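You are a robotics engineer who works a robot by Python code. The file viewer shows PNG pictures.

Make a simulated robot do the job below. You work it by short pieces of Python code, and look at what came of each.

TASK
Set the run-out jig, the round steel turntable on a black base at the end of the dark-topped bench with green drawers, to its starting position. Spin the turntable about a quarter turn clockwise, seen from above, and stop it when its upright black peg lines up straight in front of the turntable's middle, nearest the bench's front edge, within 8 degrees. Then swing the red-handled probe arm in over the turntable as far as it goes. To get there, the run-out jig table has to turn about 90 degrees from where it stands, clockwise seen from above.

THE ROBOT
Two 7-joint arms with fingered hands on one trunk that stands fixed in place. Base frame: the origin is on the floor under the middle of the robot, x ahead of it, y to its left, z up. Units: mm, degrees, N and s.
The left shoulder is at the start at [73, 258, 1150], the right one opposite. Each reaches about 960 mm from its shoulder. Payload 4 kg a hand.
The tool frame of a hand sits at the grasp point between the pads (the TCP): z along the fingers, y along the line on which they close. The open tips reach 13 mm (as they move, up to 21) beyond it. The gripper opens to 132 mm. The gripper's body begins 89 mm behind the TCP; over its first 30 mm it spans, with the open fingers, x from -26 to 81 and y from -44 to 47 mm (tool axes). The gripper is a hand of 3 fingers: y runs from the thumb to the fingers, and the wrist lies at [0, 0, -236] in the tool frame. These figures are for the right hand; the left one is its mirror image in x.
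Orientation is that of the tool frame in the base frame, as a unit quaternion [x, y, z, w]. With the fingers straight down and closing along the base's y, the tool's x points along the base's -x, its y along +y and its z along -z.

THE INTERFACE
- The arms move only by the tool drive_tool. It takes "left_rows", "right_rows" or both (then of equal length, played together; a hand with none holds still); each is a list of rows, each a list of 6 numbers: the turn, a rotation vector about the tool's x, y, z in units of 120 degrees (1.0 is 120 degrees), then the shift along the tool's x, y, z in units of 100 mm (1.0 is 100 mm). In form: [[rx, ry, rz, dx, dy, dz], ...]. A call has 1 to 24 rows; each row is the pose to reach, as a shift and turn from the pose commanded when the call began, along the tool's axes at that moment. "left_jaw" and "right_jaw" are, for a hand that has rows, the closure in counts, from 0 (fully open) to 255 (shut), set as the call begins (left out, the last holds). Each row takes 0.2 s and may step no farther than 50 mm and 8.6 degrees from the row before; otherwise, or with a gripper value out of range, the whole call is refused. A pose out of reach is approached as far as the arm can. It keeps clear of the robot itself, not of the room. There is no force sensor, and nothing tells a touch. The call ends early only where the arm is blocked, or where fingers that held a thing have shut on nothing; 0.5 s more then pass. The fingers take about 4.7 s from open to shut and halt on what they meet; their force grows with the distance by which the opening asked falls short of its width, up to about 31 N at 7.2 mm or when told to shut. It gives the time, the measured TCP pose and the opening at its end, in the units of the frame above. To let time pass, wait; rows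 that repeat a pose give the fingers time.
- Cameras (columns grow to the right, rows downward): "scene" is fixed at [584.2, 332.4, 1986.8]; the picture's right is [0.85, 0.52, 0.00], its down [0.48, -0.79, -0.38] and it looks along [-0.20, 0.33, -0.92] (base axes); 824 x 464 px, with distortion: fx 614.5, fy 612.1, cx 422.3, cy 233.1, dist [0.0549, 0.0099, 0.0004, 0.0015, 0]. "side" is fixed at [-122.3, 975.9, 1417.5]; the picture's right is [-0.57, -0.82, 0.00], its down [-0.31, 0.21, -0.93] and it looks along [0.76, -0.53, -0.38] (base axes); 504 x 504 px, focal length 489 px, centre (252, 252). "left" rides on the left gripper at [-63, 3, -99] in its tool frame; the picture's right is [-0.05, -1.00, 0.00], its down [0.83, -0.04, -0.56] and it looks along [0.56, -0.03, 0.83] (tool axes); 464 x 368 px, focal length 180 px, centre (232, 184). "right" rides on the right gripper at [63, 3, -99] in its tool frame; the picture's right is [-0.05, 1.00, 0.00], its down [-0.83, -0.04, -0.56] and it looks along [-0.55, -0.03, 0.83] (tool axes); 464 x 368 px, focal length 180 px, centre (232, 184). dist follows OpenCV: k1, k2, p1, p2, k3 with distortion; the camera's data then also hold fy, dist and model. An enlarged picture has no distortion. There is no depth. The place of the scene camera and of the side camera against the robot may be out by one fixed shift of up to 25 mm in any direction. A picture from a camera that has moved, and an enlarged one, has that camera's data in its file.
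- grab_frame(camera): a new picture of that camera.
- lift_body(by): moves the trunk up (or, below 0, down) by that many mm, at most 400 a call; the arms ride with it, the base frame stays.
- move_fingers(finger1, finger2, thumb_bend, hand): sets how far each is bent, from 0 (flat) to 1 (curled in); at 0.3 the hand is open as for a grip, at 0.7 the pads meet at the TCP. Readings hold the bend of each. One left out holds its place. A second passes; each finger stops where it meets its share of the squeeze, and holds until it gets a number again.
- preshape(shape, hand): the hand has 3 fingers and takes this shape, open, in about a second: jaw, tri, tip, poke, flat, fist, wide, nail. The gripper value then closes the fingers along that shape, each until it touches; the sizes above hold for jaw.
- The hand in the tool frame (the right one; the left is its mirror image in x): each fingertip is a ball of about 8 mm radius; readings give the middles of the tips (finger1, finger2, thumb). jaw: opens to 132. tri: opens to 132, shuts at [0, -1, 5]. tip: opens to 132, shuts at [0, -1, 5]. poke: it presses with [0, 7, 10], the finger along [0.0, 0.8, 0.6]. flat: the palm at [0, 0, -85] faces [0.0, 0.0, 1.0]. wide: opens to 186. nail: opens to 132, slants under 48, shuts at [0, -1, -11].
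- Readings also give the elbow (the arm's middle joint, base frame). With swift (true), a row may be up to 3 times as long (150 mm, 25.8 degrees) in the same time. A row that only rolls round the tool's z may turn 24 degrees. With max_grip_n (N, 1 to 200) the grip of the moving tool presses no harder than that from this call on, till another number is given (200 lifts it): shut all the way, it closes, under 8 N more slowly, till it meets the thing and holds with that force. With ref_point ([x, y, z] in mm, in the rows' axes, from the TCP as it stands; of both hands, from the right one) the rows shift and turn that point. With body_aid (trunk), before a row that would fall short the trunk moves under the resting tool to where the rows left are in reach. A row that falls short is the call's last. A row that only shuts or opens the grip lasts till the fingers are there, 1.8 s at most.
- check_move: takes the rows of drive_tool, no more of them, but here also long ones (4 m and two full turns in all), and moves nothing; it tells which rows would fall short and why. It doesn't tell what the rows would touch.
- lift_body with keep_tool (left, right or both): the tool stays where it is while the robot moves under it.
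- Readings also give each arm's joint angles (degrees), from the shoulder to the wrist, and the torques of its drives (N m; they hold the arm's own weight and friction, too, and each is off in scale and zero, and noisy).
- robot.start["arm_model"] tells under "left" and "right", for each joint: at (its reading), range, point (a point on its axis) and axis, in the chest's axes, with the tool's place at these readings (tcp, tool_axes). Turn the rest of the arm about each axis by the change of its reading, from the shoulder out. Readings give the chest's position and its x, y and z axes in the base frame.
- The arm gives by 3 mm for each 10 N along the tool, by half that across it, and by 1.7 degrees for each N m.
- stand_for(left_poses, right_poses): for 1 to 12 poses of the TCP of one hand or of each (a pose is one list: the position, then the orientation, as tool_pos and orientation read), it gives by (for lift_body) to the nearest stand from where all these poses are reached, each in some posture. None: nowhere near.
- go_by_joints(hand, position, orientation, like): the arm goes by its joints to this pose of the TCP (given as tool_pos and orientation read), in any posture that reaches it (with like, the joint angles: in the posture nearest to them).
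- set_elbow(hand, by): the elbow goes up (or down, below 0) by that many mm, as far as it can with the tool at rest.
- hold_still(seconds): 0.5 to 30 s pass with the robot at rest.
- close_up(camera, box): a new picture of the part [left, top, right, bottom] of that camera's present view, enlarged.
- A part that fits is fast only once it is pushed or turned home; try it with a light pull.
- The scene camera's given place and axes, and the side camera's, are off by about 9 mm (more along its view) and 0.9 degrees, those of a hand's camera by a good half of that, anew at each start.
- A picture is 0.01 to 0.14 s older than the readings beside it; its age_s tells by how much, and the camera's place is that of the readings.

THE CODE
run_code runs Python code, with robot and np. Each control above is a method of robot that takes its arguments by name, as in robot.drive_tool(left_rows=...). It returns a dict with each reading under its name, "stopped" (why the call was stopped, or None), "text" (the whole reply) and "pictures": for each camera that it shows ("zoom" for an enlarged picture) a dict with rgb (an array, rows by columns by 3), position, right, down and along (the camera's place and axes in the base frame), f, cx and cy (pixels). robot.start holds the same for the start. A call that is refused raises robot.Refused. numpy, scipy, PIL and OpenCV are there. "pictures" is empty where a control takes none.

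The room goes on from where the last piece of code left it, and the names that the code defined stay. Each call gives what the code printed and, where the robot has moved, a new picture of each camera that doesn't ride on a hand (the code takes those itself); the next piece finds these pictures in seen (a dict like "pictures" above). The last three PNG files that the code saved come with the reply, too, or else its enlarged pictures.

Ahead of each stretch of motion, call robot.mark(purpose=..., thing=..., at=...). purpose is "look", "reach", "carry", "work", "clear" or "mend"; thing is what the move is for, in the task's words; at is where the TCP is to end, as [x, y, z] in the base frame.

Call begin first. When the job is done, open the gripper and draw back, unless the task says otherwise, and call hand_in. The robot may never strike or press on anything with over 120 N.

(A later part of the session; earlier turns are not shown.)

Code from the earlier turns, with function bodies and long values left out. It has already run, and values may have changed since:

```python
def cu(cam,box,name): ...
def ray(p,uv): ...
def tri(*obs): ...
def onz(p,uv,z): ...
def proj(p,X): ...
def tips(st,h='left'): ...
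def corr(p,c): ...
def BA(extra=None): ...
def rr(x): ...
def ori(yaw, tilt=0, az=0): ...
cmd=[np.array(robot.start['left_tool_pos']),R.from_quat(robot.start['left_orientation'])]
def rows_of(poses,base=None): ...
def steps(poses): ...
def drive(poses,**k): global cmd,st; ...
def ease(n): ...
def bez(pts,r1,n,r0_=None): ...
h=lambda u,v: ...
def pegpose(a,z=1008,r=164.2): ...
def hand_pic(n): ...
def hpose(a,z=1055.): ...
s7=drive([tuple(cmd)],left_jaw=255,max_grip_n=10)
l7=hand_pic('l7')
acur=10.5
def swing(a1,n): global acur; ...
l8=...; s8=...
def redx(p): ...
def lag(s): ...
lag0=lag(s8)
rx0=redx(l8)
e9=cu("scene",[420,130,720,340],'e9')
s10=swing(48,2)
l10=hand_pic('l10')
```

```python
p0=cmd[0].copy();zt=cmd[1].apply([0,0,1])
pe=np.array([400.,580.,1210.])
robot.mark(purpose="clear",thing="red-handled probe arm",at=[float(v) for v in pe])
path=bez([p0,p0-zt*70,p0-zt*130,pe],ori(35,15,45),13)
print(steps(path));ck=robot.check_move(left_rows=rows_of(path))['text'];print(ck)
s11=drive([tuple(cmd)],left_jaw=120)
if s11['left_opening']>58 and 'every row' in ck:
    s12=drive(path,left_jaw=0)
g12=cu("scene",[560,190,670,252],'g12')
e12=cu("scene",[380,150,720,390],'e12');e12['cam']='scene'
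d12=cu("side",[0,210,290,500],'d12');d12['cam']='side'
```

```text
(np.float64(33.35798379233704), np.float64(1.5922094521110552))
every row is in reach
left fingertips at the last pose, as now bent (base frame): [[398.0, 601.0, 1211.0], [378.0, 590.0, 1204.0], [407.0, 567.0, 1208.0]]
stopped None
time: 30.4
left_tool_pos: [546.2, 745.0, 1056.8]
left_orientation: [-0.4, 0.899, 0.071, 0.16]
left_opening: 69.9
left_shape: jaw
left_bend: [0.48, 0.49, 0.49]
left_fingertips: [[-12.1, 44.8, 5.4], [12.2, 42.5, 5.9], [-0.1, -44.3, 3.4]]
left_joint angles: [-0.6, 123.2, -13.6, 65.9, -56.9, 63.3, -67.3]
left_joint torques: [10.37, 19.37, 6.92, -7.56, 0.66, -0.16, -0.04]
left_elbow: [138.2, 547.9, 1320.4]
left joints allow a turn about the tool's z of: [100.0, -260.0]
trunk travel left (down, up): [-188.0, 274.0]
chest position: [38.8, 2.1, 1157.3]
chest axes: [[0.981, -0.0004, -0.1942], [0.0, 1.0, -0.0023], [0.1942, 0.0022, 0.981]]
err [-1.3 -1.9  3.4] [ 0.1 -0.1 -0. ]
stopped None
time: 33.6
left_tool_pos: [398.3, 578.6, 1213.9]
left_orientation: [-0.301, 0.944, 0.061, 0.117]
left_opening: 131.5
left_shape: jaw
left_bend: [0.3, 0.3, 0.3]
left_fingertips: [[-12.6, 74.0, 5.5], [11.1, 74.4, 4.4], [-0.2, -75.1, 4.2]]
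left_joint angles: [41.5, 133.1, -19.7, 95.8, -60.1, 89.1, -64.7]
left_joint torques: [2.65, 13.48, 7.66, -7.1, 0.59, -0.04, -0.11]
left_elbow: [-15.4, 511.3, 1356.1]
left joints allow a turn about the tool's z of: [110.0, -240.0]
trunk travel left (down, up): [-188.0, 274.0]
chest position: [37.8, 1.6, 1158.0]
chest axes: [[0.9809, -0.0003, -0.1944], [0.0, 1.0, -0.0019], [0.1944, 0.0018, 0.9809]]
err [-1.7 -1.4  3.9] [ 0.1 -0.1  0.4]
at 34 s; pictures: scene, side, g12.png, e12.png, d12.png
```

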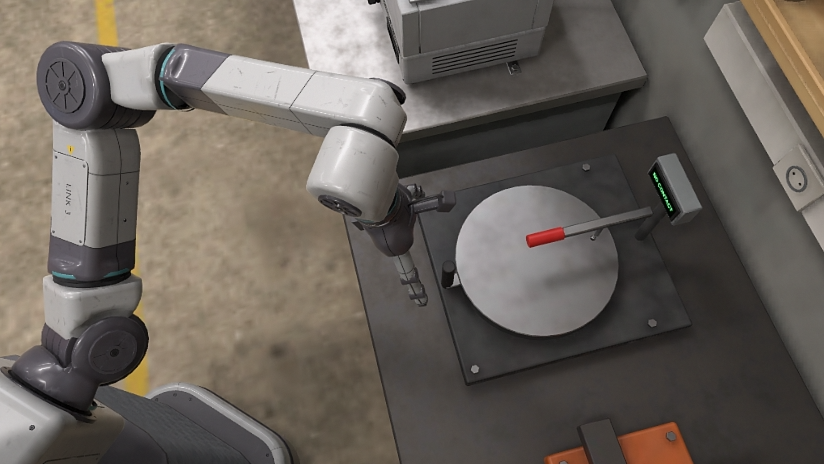

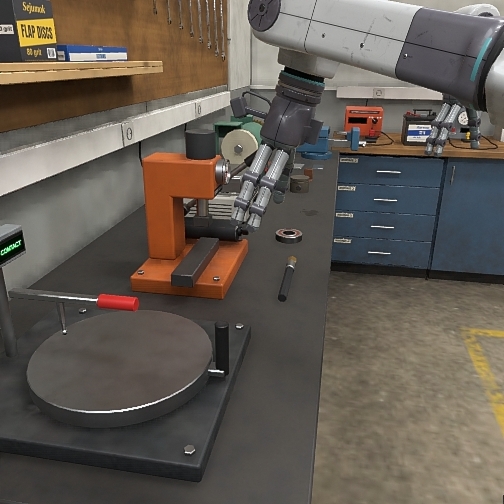

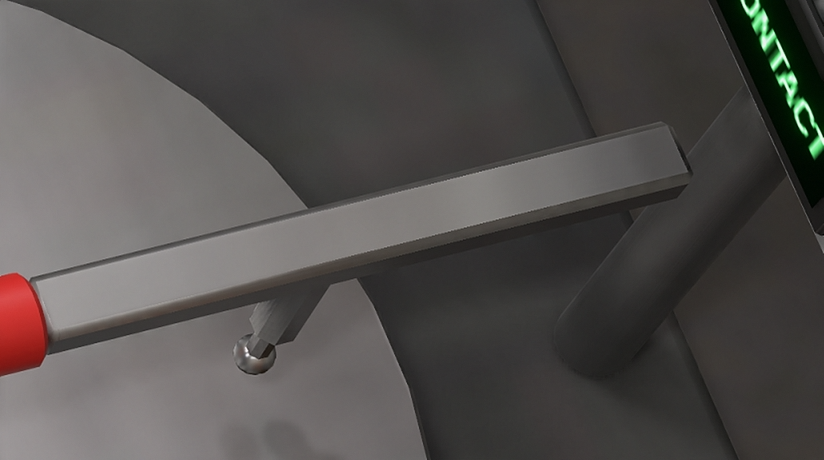

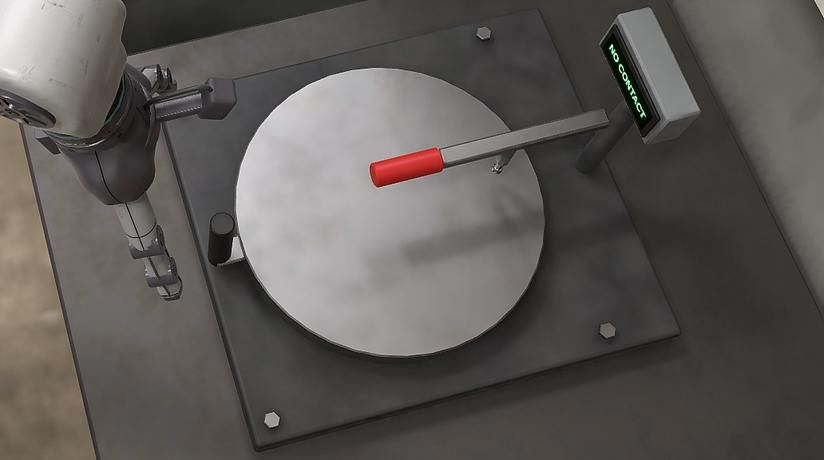

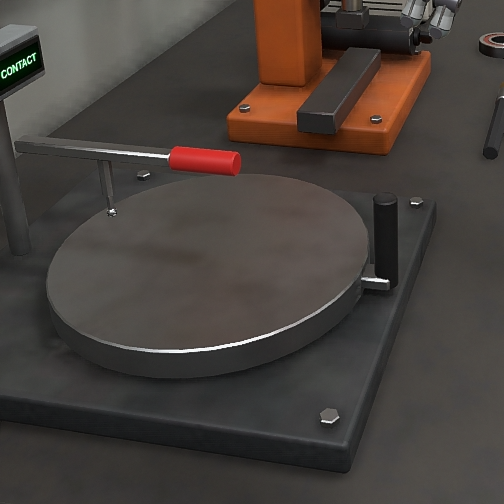

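Request:
hand_in()

```text
Handed in.
```

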